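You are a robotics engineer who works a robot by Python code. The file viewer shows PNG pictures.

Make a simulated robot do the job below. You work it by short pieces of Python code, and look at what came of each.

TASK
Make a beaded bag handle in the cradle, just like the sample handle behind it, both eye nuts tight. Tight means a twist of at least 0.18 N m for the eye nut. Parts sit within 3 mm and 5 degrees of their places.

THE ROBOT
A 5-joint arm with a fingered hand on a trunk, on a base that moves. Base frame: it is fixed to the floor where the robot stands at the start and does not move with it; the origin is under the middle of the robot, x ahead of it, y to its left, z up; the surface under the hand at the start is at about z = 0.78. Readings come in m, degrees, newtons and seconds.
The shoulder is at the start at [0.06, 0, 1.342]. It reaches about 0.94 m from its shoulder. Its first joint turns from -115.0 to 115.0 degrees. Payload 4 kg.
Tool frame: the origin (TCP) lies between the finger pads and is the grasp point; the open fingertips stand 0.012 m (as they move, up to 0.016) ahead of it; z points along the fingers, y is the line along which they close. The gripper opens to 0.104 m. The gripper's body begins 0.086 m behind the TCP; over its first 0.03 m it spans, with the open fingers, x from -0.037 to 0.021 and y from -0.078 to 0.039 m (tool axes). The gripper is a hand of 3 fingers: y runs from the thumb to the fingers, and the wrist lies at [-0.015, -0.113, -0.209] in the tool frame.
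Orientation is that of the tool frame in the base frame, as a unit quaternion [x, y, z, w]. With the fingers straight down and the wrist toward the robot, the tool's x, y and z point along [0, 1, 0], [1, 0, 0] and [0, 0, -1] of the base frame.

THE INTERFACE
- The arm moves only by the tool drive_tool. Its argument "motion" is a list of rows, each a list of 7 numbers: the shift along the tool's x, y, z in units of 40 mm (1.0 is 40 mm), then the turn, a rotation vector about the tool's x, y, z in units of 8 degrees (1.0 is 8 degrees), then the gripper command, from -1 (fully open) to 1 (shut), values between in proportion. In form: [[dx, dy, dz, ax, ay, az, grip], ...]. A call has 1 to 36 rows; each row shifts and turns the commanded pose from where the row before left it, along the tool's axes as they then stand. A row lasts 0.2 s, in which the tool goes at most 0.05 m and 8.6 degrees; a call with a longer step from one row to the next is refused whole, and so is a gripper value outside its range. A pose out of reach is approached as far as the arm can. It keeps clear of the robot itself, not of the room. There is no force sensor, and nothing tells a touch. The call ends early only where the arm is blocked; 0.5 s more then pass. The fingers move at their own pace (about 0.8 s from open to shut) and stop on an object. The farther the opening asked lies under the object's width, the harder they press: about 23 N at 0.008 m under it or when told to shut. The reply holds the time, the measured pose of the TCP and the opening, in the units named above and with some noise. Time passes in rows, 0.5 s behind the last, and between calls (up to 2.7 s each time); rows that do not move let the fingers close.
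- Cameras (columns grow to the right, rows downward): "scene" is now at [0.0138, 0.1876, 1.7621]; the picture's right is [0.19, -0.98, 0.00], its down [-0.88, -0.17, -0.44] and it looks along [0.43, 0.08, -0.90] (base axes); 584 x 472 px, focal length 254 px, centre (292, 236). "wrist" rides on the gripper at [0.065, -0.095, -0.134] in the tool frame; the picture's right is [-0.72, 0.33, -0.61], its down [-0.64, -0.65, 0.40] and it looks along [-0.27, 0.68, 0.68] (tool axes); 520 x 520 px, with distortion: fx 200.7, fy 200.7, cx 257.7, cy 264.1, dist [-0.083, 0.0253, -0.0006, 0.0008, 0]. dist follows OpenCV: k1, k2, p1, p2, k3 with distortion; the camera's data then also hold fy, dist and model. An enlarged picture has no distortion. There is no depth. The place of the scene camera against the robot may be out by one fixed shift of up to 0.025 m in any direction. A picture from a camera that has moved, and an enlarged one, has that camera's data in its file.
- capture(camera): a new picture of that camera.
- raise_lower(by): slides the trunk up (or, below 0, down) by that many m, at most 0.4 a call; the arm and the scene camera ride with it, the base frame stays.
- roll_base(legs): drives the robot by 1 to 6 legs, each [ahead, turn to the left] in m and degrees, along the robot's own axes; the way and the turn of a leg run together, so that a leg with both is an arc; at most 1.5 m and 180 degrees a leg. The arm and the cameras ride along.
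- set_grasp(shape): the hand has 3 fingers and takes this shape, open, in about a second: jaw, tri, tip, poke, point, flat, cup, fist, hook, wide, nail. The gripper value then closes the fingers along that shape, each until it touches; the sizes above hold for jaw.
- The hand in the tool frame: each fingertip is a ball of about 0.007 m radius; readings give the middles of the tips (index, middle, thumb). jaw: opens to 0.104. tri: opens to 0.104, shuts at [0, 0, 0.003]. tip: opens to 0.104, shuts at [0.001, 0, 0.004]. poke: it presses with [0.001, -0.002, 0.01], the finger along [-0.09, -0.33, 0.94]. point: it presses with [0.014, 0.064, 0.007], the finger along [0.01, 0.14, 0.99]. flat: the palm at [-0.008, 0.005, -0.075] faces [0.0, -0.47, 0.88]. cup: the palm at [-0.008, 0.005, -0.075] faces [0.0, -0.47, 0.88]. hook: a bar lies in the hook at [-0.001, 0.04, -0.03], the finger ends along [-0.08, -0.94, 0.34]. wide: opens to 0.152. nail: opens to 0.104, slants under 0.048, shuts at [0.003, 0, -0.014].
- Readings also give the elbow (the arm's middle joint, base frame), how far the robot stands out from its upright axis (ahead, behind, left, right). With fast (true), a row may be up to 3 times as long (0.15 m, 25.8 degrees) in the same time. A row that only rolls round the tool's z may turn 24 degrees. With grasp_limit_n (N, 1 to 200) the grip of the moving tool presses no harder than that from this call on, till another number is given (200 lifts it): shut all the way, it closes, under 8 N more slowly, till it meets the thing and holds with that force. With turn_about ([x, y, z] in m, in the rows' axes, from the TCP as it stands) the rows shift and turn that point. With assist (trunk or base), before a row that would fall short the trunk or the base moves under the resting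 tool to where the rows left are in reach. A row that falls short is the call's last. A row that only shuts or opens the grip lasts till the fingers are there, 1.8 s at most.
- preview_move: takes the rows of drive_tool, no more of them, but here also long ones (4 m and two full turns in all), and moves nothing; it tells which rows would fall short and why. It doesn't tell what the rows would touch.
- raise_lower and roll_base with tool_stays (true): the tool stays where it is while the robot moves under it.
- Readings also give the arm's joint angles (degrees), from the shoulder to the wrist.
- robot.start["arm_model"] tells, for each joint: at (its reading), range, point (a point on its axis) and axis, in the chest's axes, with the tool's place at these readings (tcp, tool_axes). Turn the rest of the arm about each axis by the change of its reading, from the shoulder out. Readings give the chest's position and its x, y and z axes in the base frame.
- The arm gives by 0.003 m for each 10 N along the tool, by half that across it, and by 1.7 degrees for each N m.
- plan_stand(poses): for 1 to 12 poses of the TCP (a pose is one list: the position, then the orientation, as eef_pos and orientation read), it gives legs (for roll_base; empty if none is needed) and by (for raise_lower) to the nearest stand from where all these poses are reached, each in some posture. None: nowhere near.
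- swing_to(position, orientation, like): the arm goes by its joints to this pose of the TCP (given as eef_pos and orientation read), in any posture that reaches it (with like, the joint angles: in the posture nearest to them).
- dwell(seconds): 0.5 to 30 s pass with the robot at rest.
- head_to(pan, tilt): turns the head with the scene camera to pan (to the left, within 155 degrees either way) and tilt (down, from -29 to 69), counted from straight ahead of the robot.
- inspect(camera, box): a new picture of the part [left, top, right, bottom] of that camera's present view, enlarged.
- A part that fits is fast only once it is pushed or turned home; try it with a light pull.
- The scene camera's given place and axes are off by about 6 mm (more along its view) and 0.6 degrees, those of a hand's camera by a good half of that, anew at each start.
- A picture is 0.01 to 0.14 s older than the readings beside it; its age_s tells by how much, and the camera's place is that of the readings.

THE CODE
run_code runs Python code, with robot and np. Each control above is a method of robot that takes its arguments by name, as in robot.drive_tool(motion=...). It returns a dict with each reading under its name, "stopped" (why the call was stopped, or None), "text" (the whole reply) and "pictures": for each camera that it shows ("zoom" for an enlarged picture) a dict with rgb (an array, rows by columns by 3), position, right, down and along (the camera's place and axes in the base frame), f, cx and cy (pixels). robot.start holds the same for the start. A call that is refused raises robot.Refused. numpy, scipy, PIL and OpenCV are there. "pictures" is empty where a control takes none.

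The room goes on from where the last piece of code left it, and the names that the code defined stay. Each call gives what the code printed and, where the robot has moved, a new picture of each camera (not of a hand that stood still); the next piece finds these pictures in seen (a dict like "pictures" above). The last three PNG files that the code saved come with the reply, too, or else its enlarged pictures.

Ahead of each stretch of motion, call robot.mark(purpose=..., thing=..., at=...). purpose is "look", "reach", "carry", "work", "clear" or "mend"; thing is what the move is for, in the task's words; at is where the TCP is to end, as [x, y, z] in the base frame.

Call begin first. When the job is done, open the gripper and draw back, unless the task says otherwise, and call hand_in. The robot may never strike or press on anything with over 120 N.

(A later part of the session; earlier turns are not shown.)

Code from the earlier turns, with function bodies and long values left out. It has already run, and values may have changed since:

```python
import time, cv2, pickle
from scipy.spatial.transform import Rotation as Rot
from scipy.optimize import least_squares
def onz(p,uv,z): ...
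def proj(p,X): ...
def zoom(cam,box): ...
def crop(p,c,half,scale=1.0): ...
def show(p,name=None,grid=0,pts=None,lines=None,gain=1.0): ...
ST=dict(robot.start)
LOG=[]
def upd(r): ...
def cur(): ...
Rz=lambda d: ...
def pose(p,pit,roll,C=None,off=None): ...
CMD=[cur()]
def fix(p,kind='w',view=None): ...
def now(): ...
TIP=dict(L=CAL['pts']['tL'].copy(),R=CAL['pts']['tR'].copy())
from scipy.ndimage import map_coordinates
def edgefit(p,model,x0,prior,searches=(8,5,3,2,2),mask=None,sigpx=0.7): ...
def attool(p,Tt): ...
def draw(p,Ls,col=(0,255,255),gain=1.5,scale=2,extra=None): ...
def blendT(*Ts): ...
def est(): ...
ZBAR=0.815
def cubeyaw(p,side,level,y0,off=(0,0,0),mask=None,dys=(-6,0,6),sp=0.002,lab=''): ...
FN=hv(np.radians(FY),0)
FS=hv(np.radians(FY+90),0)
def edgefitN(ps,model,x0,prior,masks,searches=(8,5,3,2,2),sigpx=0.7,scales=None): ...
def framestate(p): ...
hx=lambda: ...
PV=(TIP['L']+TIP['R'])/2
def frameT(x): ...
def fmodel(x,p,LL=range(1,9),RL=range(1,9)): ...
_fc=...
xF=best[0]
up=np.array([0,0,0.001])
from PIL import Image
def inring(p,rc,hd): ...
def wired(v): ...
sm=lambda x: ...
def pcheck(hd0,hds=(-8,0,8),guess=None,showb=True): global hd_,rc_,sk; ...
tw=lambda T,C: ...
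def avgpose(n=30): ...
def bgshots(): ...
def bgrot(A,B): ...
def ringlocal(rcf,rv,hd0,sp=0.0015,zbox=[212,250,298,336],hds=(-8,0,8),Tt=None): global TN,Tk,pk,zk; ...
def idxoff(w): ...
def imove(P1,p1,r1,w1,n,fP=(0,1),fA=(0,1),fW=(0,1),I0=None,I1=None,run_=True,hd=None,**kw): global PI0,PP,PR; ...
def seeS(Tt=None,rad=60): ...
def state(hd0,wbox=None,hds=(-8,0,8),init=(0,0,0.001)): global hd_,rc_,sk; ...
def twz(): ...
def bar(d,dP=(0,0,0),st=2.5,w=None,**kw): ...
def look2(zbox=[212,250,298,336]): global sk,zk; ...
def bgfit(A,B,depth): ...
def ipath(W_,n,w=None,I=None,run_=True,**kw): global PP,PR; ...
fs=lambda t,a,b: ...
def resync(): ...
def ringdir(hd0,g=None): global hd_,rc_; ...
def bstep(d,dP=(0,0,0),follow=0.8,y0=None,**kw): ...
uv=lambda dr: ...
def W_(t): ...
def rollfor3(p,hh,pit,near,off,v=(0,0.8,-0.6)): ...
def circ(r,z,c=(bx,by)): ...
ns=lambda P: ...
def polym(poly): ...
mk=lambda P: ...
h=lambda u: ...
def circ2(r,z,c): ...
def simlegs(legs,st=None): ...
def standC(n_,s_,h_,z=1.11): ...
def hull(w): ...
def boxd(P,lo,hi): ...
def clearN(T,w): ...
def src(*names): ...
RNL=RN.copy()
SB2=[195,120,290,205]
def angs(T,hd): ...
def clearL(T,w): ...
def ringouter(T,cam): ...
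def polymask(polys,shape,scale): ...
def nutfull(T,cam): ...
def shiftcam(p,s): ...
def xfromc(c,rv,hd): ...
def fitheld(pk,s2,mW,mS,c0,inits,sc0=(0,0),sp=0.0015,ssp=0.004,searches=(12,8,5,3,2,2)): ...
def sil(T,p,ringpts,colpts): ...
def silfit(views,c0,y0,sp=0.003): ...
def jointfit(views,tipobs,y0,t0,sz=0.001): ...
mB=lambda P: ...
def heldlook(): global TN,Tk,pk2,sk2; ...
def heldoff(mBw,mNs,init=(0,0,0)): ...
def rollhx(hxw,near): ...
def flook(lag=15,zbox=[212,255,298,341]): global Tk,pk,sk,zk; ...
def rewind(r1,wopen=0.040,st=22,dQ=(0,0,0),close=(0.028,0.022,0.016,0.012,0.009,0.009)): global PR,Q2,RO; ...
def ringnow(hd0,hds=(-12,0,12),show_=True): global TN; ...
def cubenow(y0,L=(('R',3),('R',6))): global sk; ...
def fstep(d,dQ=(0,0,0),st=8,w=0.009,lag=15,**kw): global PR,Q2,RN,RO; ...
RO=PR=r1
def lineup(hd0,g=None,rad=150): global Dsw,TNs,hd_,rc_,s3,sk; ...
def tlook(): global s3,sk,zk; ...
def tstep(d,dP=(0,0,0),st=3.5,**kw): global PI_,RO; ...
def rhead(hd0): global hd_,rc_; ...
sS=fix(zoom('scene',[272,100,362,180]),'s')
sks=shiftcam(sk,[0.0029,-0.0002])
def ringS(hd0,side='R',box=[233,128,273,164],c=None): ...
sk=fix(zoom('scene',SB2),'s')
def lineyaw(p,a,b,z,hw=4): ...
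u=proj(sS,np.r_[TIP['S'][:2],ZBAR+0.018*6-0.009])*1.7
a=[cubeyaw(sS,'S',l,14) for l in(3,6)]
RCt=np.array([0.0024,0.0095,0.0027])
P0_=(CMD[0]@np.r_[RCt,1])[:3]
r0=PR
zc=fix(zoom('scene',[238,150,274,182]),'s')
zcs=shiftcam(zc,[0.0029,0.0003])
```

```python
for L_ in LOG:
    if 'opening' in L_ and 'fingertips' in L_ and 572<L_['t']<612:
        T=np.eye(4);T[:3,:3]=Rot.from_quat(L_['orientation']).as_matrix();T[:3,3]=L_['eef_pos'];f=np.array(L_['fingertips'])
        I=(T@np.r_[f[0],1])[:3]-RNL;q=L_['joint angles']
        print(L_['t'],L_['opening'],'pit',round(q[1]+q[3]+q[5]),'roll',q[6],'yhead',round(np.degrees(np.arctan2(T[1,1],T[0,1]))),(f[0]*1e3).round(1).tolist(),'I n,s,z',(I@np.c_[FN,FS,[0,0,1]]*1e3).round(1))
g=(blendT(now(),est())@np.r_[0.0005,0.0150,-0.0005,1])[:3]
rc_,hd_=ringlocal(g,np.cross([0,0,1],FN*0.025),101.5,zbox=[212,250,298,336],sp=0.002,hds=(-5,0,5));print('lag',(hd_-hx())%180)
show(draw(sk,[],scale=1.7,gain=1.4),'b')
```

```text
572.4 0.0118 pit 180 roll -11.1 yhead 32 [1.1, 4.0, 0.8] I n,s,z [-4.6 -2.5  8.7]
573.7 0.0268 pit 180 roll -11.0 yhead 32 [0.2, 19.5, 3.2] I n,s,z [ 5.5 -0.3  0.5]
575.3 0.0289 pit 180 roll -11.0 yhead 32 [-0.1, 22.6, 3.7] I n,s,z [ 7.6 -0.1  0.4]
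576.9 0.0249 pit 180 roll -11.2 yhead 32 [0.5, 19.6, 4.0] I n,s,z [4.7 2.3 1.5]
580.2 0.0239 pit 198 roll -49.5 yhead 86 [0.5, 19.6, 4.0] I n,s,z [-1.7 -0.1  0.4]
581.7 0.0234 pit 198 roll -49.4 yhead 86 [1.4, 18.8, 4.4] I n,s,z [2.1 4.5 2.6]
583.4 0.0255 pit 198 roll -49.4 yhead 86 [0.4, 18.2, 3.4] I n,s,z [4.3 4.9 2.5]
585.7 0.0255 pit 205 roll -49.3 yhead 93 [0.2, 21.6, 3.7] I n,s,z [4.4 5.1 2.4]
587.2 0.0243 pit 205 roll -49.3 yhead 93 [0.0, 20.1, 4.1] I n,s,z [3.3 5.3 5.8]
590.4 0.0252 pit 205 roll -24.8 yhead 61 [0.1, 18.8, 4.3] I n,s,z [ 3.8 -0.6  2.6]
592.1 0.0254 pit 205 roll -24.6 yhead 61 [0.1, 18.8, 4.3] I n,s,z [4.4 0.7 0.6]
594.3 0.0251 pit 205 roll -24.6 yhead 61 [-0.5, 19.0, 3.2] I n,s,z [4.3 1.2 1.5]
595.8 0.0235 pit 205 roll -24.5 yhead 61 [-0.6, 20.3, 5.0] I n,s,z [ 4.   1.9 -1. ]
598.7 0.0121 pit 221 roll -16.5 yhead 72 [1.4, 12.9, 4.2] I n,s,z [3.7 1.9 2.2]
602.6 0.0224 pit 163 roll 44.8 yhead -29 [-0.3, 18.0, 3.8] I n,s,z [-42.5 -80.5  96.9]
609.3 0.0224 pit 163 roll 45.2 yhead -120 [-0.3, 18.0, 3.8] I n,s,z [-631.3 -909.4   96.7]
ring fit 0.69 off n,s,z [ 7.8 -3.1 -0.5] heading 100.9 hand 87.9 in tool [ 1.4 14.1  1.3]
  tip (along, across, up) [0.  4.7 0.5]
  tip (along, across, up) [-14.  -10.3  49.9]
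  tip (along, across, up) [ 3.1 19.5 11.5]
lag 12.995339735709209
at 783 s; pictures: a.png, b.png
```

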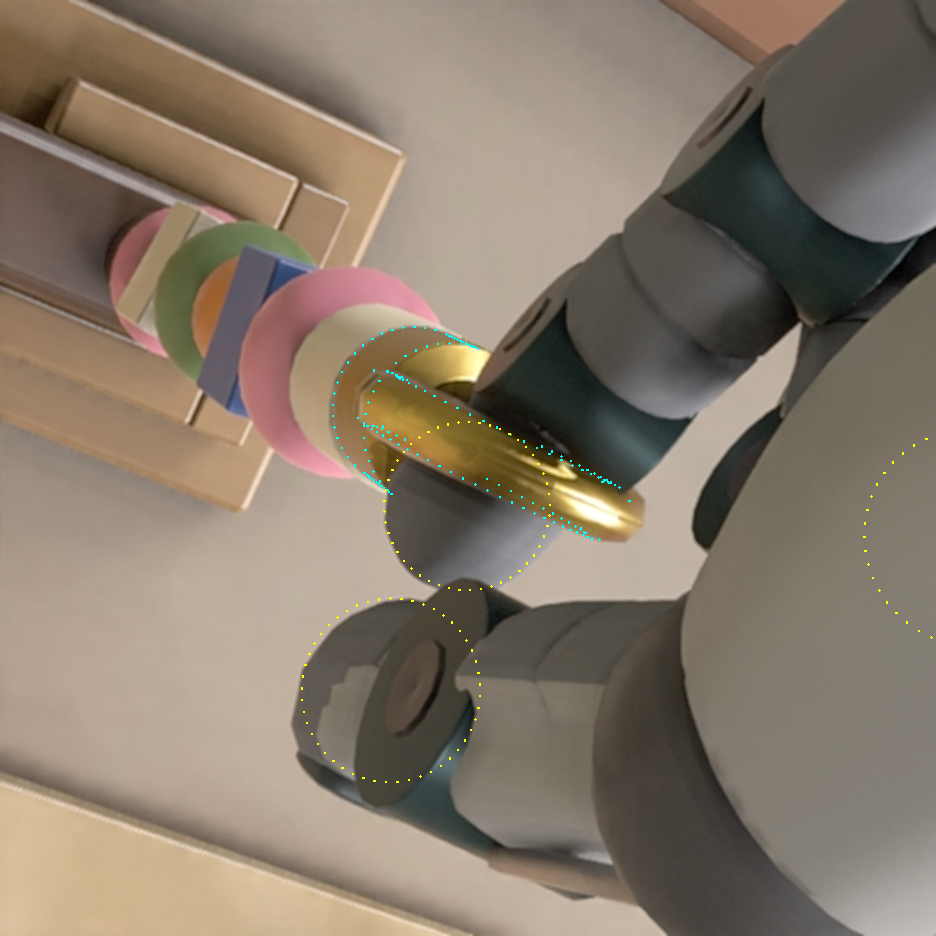

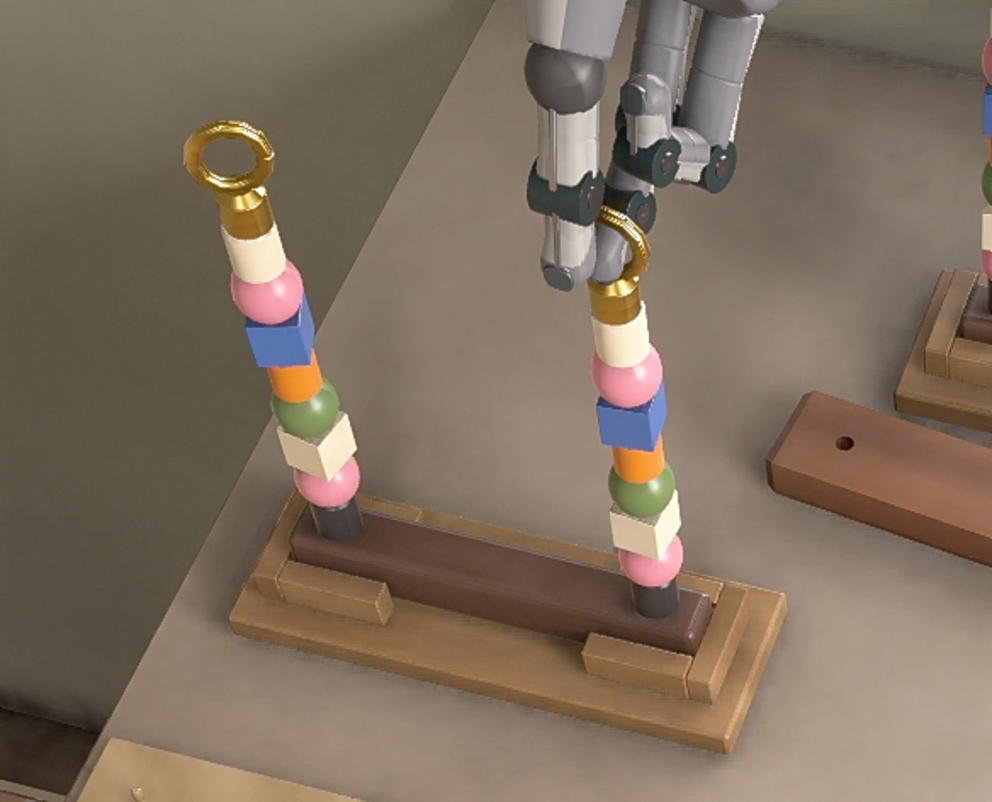

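```python
ft=np.array([0,-0.8,0.6]);ut=np.array([0,-0.6,-0.8]);mN=np.array([np.cos(np.radians(191.2)),np.sin(np.radians(191.2)),0])
I12=np.array([0.0008,0.0133,0.0040]);PT_=I12+0.0082*ut-0.0047*ft
Wtop=(CMD[0]@[0.0014,0.0141,0.0013,1])[:3]+up*10.6;Wt=Wtop-FN*0.003+FS*0.0037+up*2.0;print(Wtop,Wt)
def rollsq(P,pit,off,near): return least_squares(lambda v:[pose(P,pit,v[0],off=off)[0][:3,0]@mN],[near]).x[0]
for pit in(196,192,188,180,170,160,154,150,145):
    ro=rollsq(Wt,pit,PT_,45);T,q,ok=pose(Wt,pit,ro,off=PT_);R_=T[:3,:3]
    print(pit,round(ro,1),ok,q.round(0),'tip-up',round(np.degrees(np.arcsin(-(R_@ut)@mN)),1),'twist',round(np.degrees(np.arcsin(R_[2,0])),1),'L',clearL(T,0.012))
```

```text
[0.5548 0.3873 0.9928] [0.551  0.3901 0.9948]
196 46.7 True [-39.  68.  25. 102.  47.] tip-up 11.3 twist -11.6 L 101
192 46.2 True [-39.  61.  39.  92.  46.] tip-up 8.5 twist -8.6 L 103
188 45.9 True [-39.  55.  49.  84.  46.] tip-up 5.7 twist -5.7 L 103
180 45.6 True [-39.  47.  63.  70.  46.] tip-up 0.1 twist -0.0 L 103
170 46.1 True [-39.  40.  77.  53.  46.] tip-up -6.8 twist 7.2 L 102
160 47.4 True [-39.  34.  89.  37.  47.] tip-up -13.7 twist 14.6 L 102
154 48.6 True [-39.  31.  95.  28.  49.] tip-up -17.7 twist 19.2 L 102
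150 49.7 True [-39.  29.  99.  21.  50.] tip-up -20.3 twist 22.4 L 101
145 51.3 True [-39.  28. 104.  13.  51.] tip-up -23.5 twist 26.6 L 101
at 783 s; pictures: none, as the robot has not moved
```

```python
zk=zoom('wrist',[212,250,298,336]);Tk=blendT(now(),est());pk=attool(zk,Tk)
s5=fix(zoom('scene',[243,132,267,156]),'s');show(draw(s5,[],scale=1.9,gain=1.5),'a',grid=100);print(s5['rgb'].shape)
show(draw(crop(pk,(290,250),110),[],scale=4,gain=1.7),'b',grid=100)
```

```text
(472, 584, 3)
at 783 s; pictures: a.png, b.png
```

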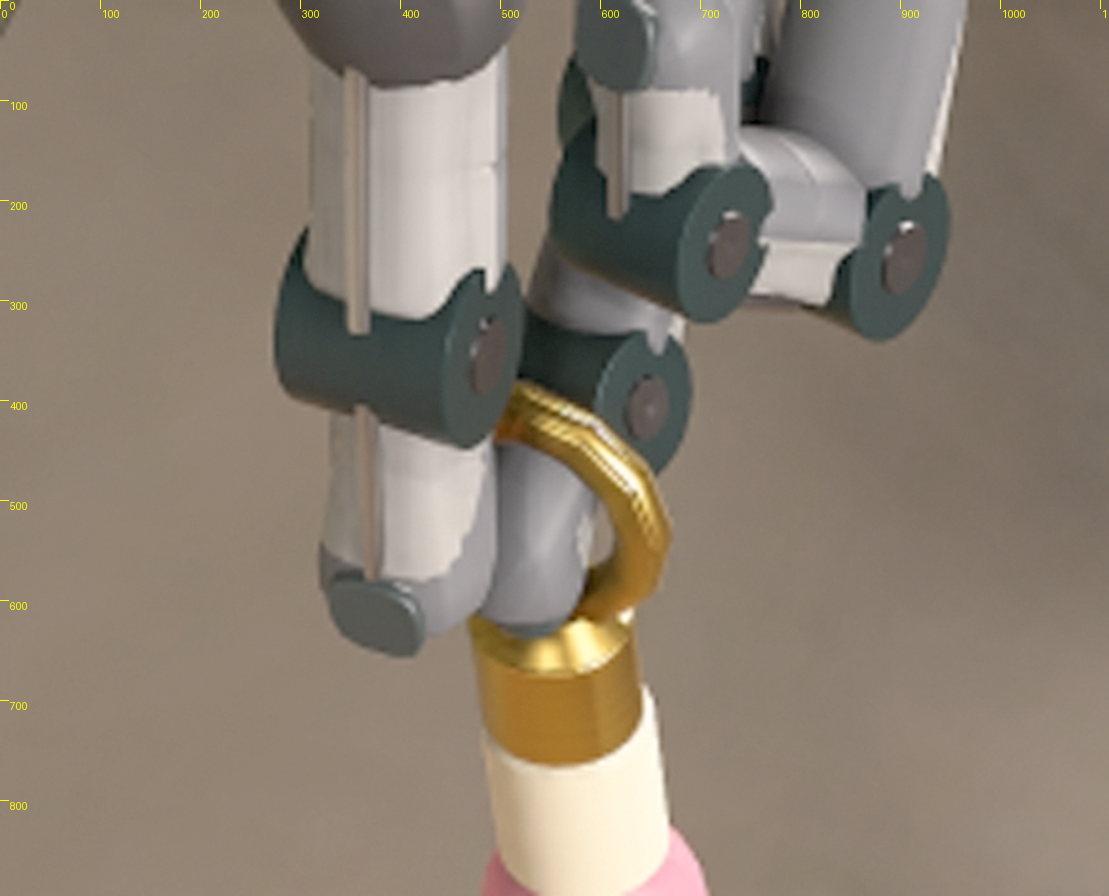

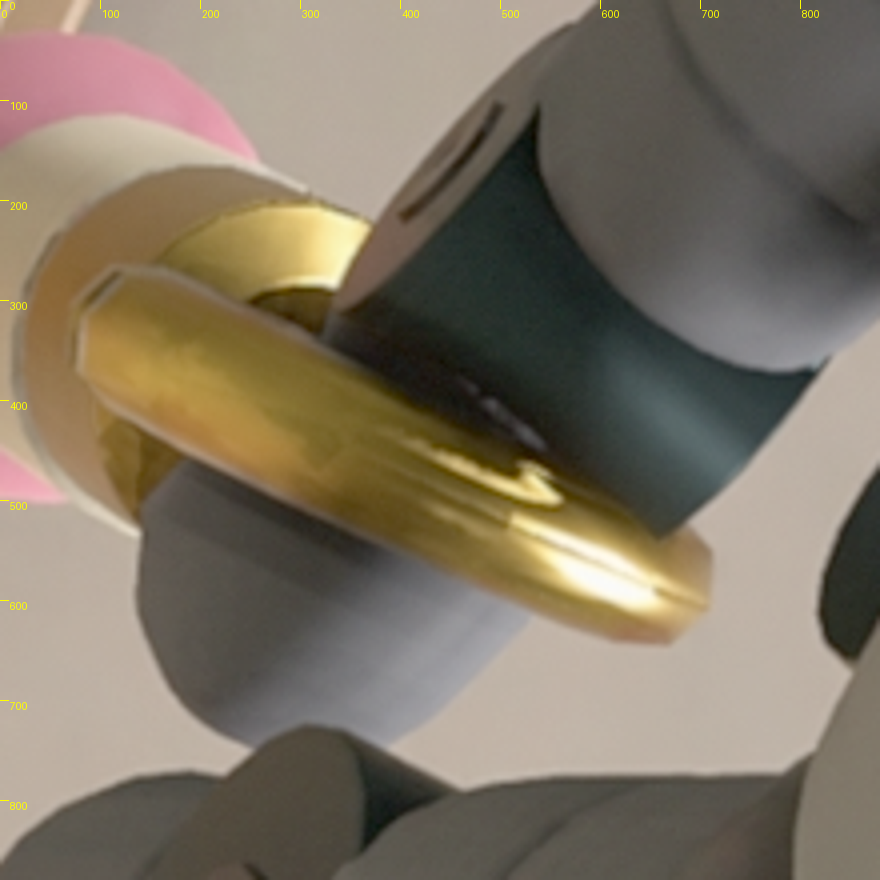

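```python
c0w=np.array([290,250])-110
uKs=np.array([643,405])/1.9;uBs=np.array([530,556])/1.9;uKw=np.array([455,168])/4+c0w;uBw=np.array([322,575])/4+c0w
Wp=lambda v:(Tk@np.r_[v,1])[:3]
def resK(v):
    K,Bb,hw,sh_=v[:3],v[3:6],v[6],v[7:];q=shiftcam(s5,sh_);ks=0.00018;kw_=0.00015
    return np.r_[(proj(q,Wp(K-[hw,0,0]))-uKs)*ks/0.0003,(proj(q,Wp(Bb))-uBs)*ks/0.0005,(proj(pk,Wp(K+[hw,0,0]))-uKw)*kw_/0.0003,(proj(pk,Wp(Bb))-uBw)*kw_/0.0004,(Bb-[0.0007,0.0098,0.0036])/0.001,(K[0]-Bb[0])/0.001,(hw-0.008)/0.001]
s=least_squares(resK,np.r_[0.001,0.02,-0.005,0.0007,0.0098,0.0036,0.008,0.004,0.001],x_scale=0.001);v=s.x
d=Tk[:3,:3]@(v[3:6]-v[:3]);print((v*1e3).round(1),s.cost.round(1),'link length',np.linalg.norm(d).round(4),'slope',np.degrees(np.arcsin(d[2]/np.linalg.norm(d))).round(1),'heading',np.degrees(np.arctan2(d[1],d[0])).round(1))
```

```text
[  2.4  15.  -12.9   0.4   9.8   3.3   7.3   3.3   2.1] 3.0 link length 0.0172 slope -35.0 heading -173.8
at 783 s; pictures: none, as the robot has not moved
```

```python
for L_ in LOG:
    if 590<L_['t']<617 and 'robot x, y, heading' in L_:
        b=L_['robot x, y, heading'];print(L_['t'],b,np.round([np.r_[b[:2],0]@FN,np.r_[b[:2],0]@FS],3),L_['chest position'],L_['joint angles'],L_.get('stands out'))
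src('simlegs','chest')
def chestat(n,s,hd,z=None):
    C=np.eye(4);C[:3,:3]=Rz(hd);C[:3,3]=FN*n+FS*s+[0,0,ST['chest position'][2] if z is None else z];return C
feet=np.array([(0.51,-0.25),(0.455,0.04),(0.417,0.165),(0.428,-0.657)])
Pc=np.array([0.548,0.390,0.984])
def best_tilt(C):
    out=None
    for pit in np.arange(180,236,1.0):
        ro=least_squares(lambda v:[pose(Pc,pit,v[0],C,off=I12)[0][:3,0]@mN],[20]).x[0];T,q,ok=pose(Pc,pit,ro,C,off=I12)
        if not ok or q[2]<12: break
        out=(pit,round(ro),round(np.degrees(np.arcsin(-(T[:3,:3]@ut)@mN)),1),q.round(0).tolist())
    return out
for n,s,hd in((0.138,-0.197,18),(0.17,-0.16,57),(0.135,-0.11,50),(0.12,-0.06,45),(0.11,-0.02,42),(0.10,0.03,36),(0.09,0.1,30),(0.1,0.03,100),(0.11,-0.02,70)):
    print(n,s,hd,'clear',np.linalg.norm(feet-[n,s],axis=1).min().round(3),[best_tilt(chestat(n,s,hd,z)) for z in(None,1.0,1.2)])
```

```text
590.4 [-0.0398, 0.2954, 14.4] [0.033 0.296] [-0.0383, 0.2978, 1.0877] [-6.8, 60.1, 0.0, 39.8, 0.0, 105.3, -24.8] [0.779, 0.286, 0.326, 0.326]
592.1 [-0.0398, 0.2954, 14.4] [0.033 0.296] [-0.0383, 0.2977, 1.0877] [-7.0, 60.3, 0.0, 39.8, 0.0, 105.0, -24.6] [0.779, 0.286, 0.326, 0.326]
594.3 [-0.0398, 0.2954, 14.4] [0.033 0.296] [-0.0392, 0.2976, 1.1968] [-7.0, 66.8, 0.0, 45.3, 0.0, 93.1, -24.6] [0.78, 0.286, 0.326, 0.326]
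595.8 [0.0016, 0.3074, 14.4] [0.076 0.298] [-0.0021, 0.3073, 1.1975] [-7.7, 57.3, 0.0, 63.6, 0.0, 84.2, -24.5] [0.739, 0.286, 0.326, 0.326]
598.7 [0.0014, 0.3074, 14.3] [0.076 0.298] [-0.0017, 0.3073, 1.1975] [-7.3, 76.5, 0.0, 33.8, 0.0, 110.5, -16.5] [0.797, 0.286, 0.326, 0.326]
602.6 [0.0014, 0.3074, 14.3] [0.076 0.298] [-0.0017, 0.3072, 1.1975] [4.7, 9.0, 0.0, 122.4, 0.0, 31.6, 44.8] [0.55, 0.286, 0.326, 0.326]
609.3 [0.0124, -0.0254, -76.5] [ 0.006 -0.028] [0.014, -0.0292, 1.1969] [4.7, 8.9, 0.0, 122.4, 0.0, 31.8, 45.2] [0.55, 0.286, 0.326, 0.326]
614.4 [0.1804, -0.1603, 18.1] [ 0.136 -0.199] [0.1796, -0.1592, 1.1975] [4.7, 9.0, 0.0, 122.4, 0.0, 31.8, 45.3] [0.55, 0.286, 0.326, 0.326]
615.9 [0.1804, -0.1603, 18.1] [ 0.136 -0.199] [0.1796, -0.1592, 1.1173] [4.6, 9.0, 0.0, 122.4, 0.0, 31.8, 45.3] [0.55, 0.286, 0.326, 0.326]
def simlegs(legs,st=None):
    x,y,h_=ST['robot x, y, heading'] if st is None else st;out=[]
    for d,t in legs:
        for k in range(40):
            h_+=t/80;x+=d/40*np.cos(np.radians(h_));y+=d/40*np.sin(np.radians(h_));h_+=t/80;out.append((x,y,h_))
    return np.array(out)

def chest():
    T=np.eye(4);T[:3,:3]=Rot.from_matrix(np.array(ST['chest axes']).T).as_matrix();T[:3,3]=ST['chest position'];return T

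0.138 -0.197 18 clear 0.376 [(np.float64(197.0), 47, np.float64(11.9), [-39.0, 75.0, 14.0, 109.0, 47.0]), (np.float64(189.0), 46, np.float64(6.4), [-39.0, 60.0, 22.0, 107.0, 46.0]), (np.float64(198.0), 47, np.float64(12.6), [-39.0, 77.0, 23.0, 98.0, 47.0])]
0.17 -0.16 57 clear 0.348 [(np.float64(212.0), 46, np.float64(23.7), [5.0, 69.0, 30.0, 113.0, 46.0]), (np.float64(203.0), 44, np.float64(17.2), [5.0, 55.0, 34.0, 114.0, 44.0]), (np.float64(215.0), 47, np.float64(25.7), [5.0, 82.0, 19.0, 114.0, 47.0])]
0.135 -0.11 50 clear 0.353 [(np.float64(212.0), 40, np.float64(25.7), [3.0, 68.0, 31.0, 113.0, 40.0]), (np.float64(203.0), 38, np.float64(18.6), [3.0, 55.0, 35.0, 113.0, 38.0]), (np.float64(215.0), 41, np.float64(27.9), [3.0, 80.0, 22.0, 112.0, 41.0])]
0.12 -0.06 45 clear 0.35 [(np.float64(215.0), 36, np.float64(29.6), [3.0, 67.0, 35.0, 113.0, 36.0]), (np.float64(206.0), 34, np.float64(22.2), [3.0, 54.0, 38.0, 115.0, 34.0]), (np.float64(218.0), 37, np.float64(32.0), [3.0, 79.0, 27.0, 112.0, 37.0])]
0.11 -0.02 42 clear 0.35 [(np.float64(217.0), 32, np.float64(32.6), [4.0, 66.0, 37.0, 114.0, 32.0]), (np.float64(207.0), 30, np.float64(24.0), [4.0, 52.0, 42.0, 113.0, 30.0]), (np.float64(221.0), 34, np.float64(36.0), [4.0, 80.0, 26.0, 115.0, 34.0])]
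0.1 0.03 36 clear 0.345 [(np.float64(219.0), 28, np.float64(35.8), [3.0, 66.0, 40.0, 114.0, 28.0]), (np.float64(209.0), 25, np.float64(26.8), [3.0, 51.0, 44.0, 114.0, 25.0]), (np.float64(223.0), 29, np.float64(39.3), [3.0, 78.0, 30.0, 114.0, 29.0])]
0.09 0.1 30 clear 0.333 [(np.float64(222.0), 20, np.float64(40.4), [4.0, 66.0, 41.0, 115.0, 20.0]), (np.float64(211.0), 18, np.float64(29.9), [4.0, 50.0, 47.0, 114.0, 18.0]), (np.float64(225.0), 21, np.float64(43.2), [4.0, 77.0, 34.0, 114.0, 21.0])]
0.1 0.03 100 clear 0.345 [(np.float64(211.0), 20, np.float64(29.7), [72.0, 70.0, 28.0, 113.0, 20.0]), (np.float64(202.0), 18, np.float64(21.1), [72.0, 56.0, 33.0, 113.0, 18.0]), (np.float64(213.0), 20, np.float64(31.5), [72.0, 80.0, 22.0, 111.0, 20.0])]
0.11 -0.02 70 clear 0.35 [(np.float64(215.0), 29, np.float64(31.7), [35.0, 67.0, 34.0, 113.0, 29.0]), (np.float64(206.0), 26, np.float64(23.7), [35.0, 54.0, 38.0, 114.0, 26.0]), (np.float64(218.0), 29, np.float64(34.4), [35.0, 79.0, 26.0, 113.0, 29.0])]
at 783 s; pictures: none, as the robot has not moved
```

```python
robot.mark(purpose='mend',thing='second eye nut',at=[float(v) for v in CMD[0][:3,3]])
RCt=np.array([0.0014,0.0141,0.0013]);P0_=(CMD[0]@np.r_[RCt,1])[:3];r0=PR
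r=ipath(lambda t:(P0_+(-FN*0.0042+FS*0.0034+up*0.5)*sm(t),180,r0-8*sm(t),0.003),4,I=RCt);RO=PR
Tb0=blendT(now(),cur());tlook();a0=np.array(Image.open('a.png'));show(a0,'c')
def wl(name='a'):
    global zk
    zk=zoom('wrist',[190,240,310,360]);show(np.array(Image.fromarray(zk['rgb']).resize((780,780),Image.LANCZOS)),name,gain=1.4)
wl('b')
r=upd(robot.roll_base(legs=[[0,20]],tool_stays=True));print(r['text'][:700])
Tb1=blendT(now(),cur());print('tool moved',((Tb1[:3,3]-Tb0[:3,3])*1e3).round(1),np.degrees(Rot.from_matrix(Tb1[:3,:3]@Tb0[:3,:3].T).as_rotvec()).round(2));wl('a')
```

```text
t 784.6 None open 0.0052 [-38.9, 47.3, 0.0, 63.8, 0.0, 69.3, 50.6] tips [[1.0, 9.4, 4.2], [0.1, -8.6, 3.4]] cam-cmd [-1.4  2.4  1.1] eef-cmd [-3.9  2.4 -0.3] hx 96.4
frame (right, down mm) L1: [2.6 1.9] L5: [2.5 0.3] R1: [2.4 0.4] R5: [3. 0.]
t: 788.5
eef_pos: [0.5357, 0.3895, 0.9918]
orientation: [0.633, 0.705, -0.239, -0.211]
opening: 0.0049
shape: tip
fingertips: [[0.0009, 0.0112, 0.0042], [-0.0096, -0.0041, -0.0471], [-0.0001, -0.0102, 0.0029]]
joint angles: [-17.2, 45.2, 0.0, 67.6, 0.0, 67.5, 49.1]
elbow: [0.381, 0.099, 1.3294]
trunk travel left (down, up): [-0.63, 0.36]
robot x, y, heading: [0.1784, -0.1581, 38.3]
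stands out: [0.699, 0.286, 0.326, 0.326]
chest position: [0.1795, -0.1589, 1.1173]
chest axes: [[0.7869, 0.6171, -0.0003], [-0.6171, 0.7869, -0.0003], [0.0001, 0.0004, 1.0]]
head pan, tilt: [11.1, 64.2]
tool moved [-0.1 -0.1 -0.5] [ 0.11 -0.09 -0.19]
at 788 s; pictures: scene, wrist, c.png, b.png, a.png
```

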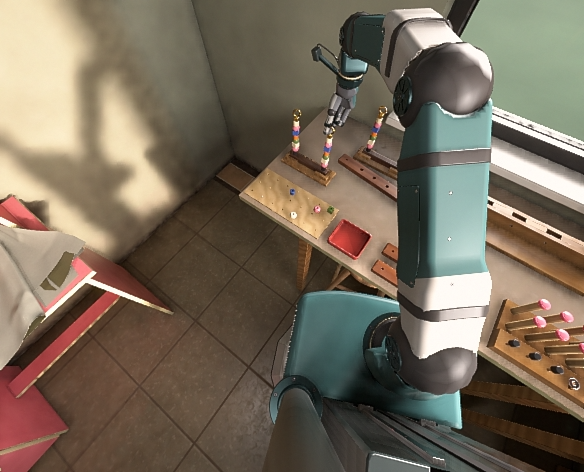

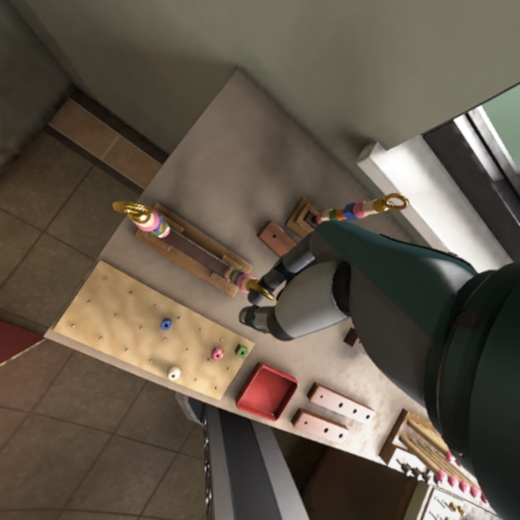

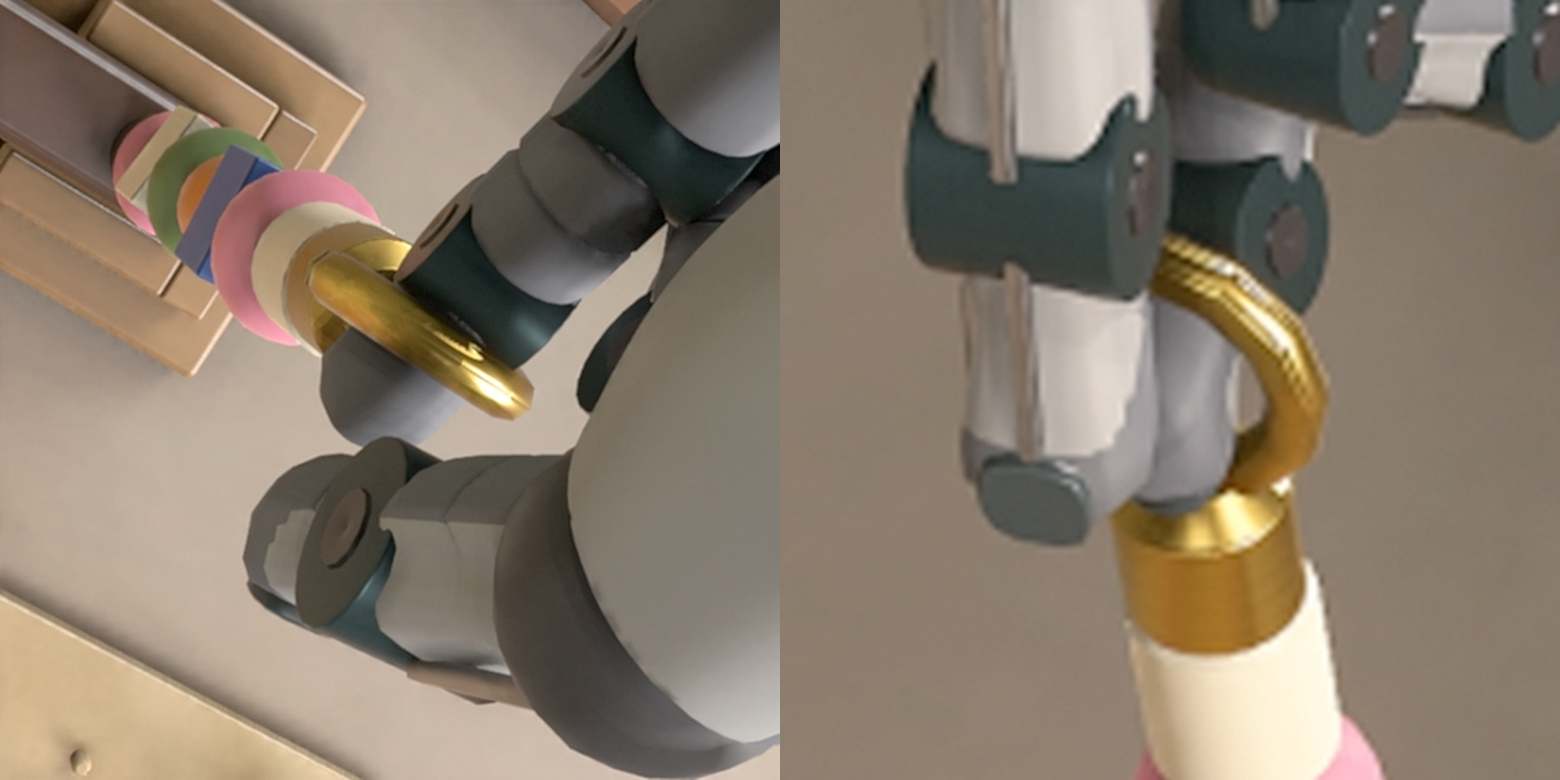

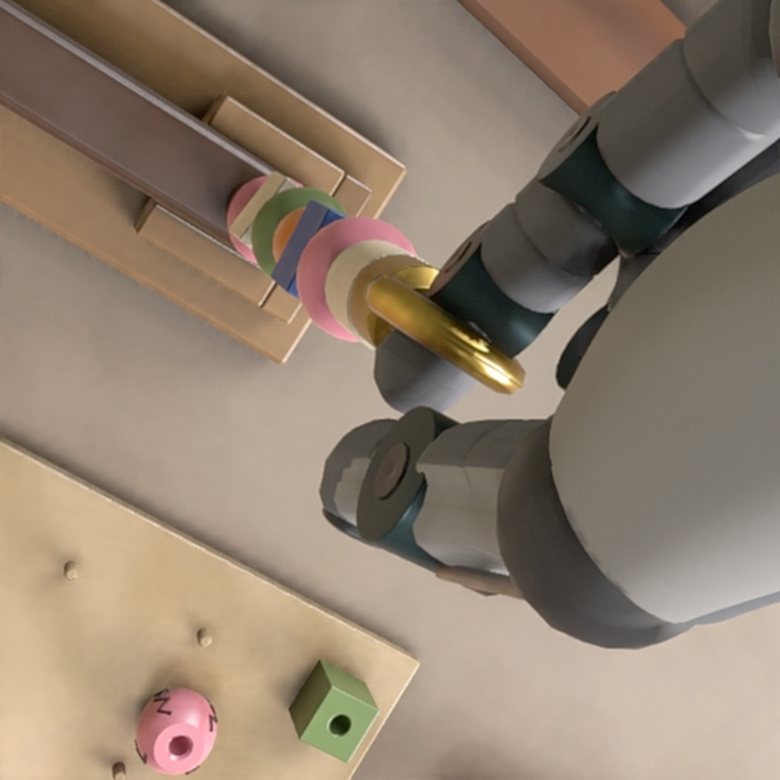

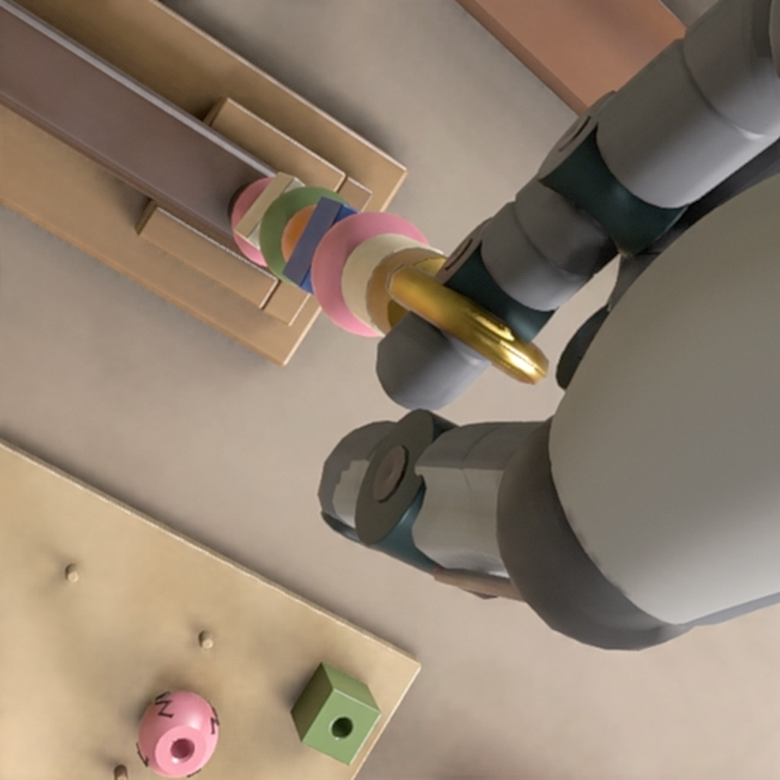

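```python
def scF(name='b',pad=14):
    global sk,SB2
    sc=fix(robot.capture(camera='scene')['pictures']['scene'],'s');U=proj(sc,np.array([np.r_[TIP[s_][:2]+e*FS[:2]*0.025,z] for s_,e in(('L',1),('R',-1)) for z in(0.78,1.0)]))
    lo,hi=U.min(0)-pad,U.max(0)+pad;SB2=[int(lo[0]),int(lo[1]),int(hi[0]),int(hi[1])];sk=fix(zoom('scene',SB2),'s');framestate(sk);show(draw(sk,[],scale=1.7,gain=1.4),name)
scF()
```

```text
frame (right, down mm) L1: [-2.6 -6.3] L5: [2.7 2.7] R1: [ 1.2 -0.2] R5: [0.5 2.8]
at 788 s; pictures: b.png
```

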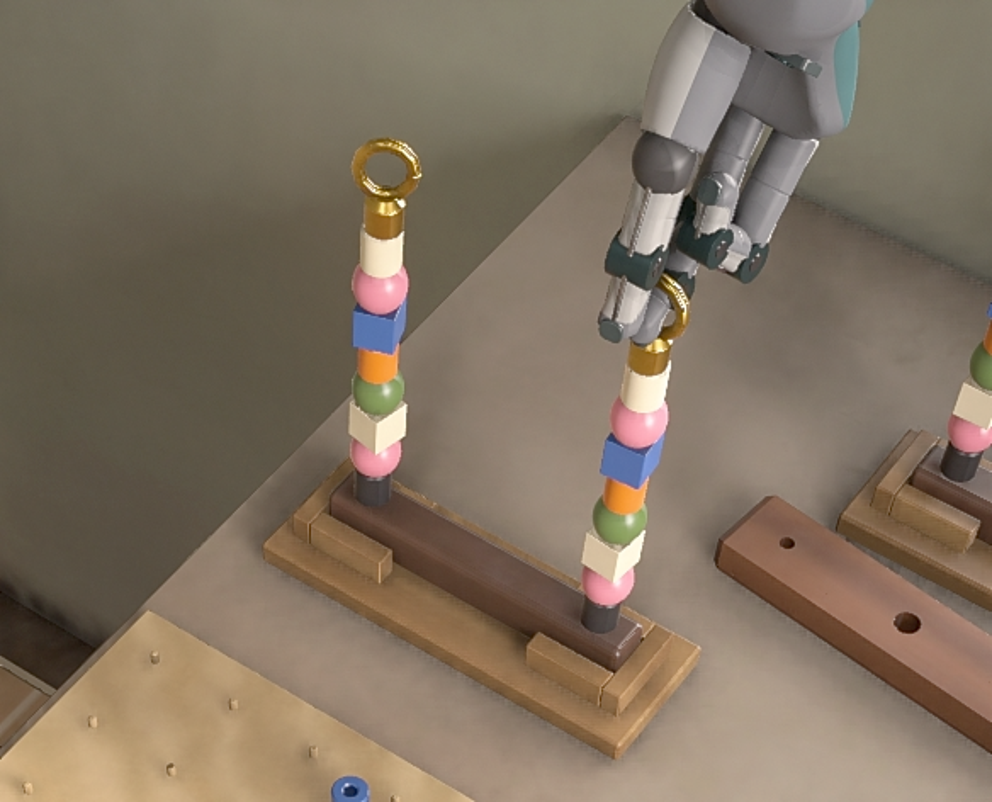

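```python
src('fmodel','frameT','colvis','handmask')
zb=fix(zoom('scene',[272,140,344,194]),'s');show(draw(zb,[],scale=1.8,gain=1.5),'a')
zw=zoom('wrist',[120,195,270,345]);show(draw(zw,[],scale=1.8,gain=1.4),'b')
```

```text
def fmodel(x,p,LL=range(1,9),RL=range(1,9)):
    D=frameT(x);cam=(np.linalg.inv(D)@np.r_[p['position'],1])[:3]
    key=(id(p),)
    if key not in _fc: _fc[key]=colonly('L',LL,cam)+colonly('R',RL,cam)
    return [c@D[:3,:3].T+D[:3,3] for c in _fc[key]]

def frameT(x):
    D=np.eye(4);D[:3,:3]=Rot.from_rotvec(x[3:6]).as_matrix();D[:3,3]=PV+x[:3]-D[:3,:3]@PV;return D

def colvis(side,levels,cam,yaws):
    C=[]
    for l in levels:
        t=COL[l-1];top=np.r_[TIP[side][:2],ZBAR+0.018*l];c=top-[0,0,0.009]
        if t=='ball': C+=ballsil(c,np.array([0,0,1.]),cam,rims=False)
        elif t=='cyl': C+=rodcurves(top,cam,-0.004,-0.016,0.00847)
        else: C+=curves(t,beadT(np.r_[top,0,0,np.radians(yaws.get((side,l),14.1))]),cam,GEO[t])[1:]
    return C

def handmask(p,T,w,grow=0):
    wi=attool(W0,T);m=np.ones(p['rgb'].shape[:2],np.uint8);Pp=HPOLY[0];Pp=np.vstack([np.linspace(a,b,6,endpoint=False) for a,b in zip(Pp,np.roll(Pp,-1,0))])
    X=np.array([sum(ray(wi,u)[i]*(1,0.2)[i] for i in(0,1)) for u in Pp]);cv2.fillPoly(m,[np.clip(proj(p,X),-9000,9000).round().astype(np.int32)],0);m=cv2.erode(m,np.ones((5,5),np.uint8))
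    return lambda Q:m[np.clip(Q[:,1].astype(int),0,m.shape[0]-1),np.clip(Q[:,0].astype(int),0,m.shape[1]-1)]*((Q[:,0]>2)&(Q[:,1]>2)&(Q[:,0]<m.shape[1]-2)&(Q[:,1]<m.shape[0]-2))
at 788 s; pictures: a.png, b.png
```

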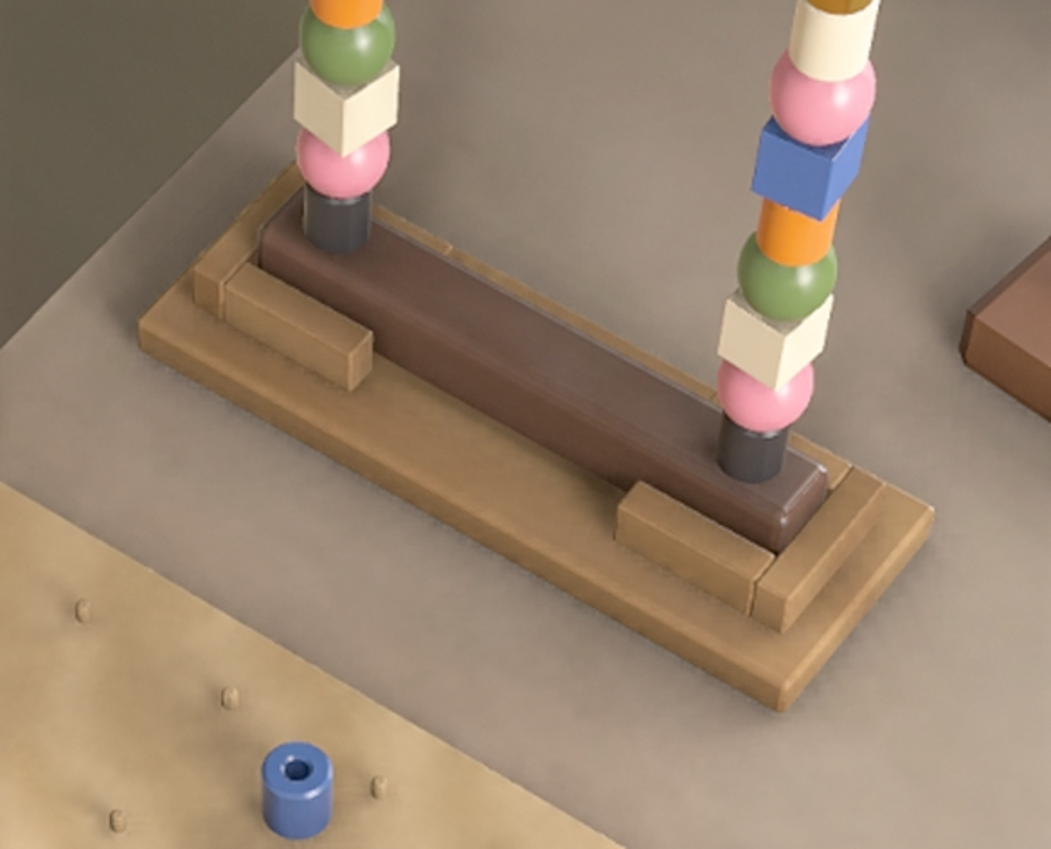

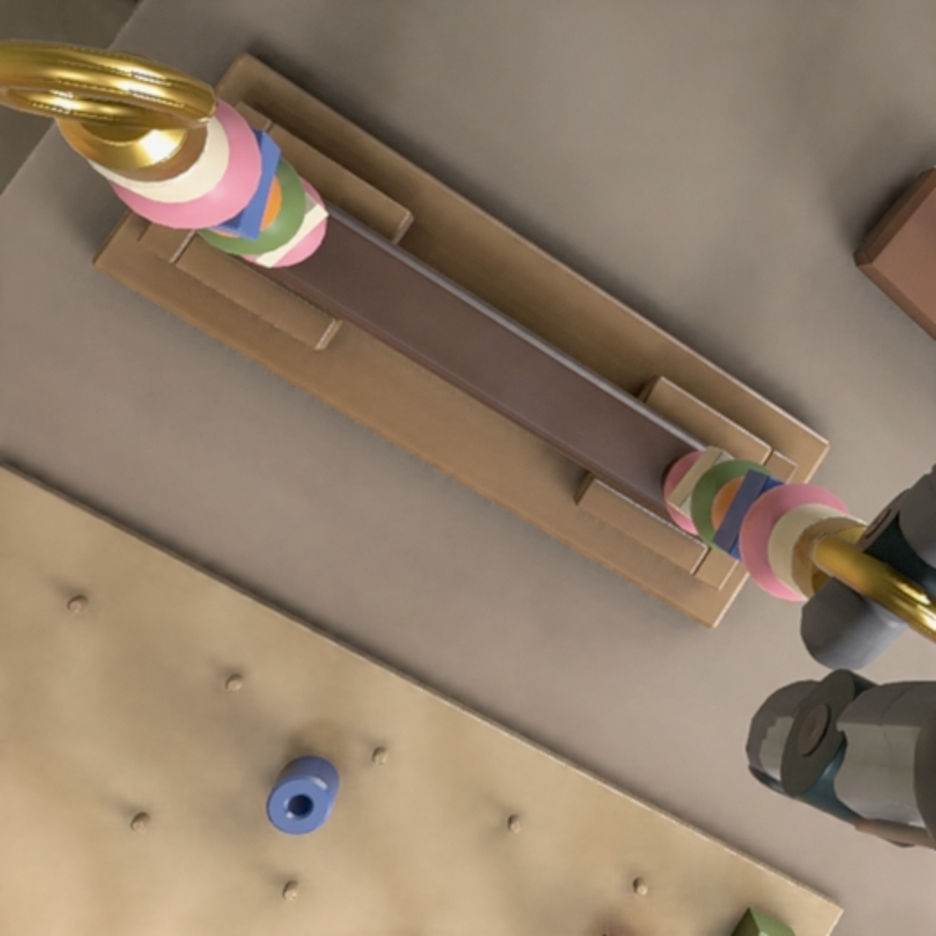

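```python
skr=shiftcam(sks,[-0.0003,0.0013]);print('ZBAR',ZBAR,PV)
ZC=0.7895
CRN=np.array([onz(skr,np.array(u)/1.7,ZC) for u in((230,617),(728,735),(786,594))]);print(CRN.round(4),np.linalg.norm(CRN[0]-CRN[1]),np.linalg.norm(CRN[2]-CRN[1]))
CRN=np.vstack([CRN,CRN[0]+CRN[2]-CRN[1]])
def cradleM(): 
    seg=lambda a,b:a+np.linspace(0.04,0.96,30)[:,None]*(b-a)
    return [seg(CRN[0],CRN[1]),seg(CRN[1],CRN[2]),seg(CRN[3],CRN[0]),seg(CRN[2],CRN[3])]
def aligncradle(p,ne=2,S=(10,6,3,2),mask=None):
    r_,d_=np.array(p['right']),np.array(p['down']);M=cradleM()[:ne];best=None
    for a in(-0.002,0,0.002):
        for b in(-0.002,0,0.002):
            x,q_=edgefit(p,lambda x:[c+r_*x[0]+d_*x[1] for c in M],[a,b],lambda x:x/0.02,searches=S,mask=mask)
            if best is None or q_>best[1]: best=(x,q_)
    print('cradle shows off',(best[0]*1e3).round(1),round(best[1],2));return shiftcam(p,best[0])
q=shiftcam(zb,(np.array([780,680])/1.8-proj(zb,CRN[1]))*((CRN[1]-zb['position'])@zb['along'])/zb['f']);print((np.array(zb['position'])-q['position'])*1e3,proj(q,CRN)*1.8)
sF=dict(sk);sF['position']=q['position']
Tk=blendT(now(),cur());wF=attool(zw,Tk);dd=np.mean([np.array(u)/1.8-proj(wF,c) for u,c in(((95,263),CRN[0]),((712,627),CRN[1]),((828,445),CRN[2]),((243,54),CRN[3]))],0);print('wrist corners off px',dd,proj(wF,CRN)*1.8)
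wF=shiftcam(wF,dd*((CRN.mean(0)-wF['position'])@wF['along'])/wF['f'])
def ffit(init=(0,0,0.002),rv0=(0,0,0)):
    global _fc,xF
    _fc={};x,qs=edgefitN([sF,wF],fmodel,np.r_[init,rv0],lambda x:np.r_[(x[:3]-init)/0.004,x[3:]/0.03],[None,None],searches=(9,6,4,2,2))
    D=frameT(x);E=np.c_[FN,FS,[0,0,1]];sh_=lambda P:(((D@np.r_[P,1])[:3]-P)@E*1e3).round(1)
    print(np.round(qs,2),'rot n,s,z',(np.degrees(x[3:])@E).round(2),'tipR',sh_(TIP['R']),'footL',sh_(np.r_[TIP['L'][:2],0.795]),'footR',sh_(np.r_[TIP['R'][:2],0.795]));xF=x
ffit();ffit((0,0,0.004),np.cross([0,0,1],FN*0.02))
show(draw(sF,fmodel(xF,sF),extra=cradleM(),scale=1.7,gain=1.4),'a');show(draw(wF,fmodel(xF,wF),extra=cradleM(),scale=1.8,gain=1.4),'b')
```

```text
ZBAR 0.815 [0.5318 0.4498 0.79  ]
[[0.4764 0.54   0.7895]
 [0.5247 0.3478 0.7895]
 [0.5902 0.363  0.7895]] 0.19816610398826862 0.06719184774286635
[ 2.3842 -4.1287 -0.783 ] [[132.3182 317.7822]
 [780.     680.    ]
 [927.2852 506.3129]
 [287.5461 161.6566]]
wrist corners off px [-2.5704  4.8807] [[ 96.9883 253.0269]
 [718.0207 615.1594]
 [834.5013 435.953 ]
 [246.9967  49.7194]]
[0.77 0.43] rot n,s,z [ 1.11 -0.5  -0.59] tipR [-0.6 -5.7  3.1] footL [ 2.2 -2.3  5.6] footR [ 1.  -2.3  3.1]
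[0.84 0.45] rot n,s,z [0.44 0.88 0.08] tipR [ 4.3 -3.5  1.7] footL [ 1.4 -2.2  2.7] footR [ 1.6 -2.2  1.7]
at 788 s; pictures: a.png, b.png
```

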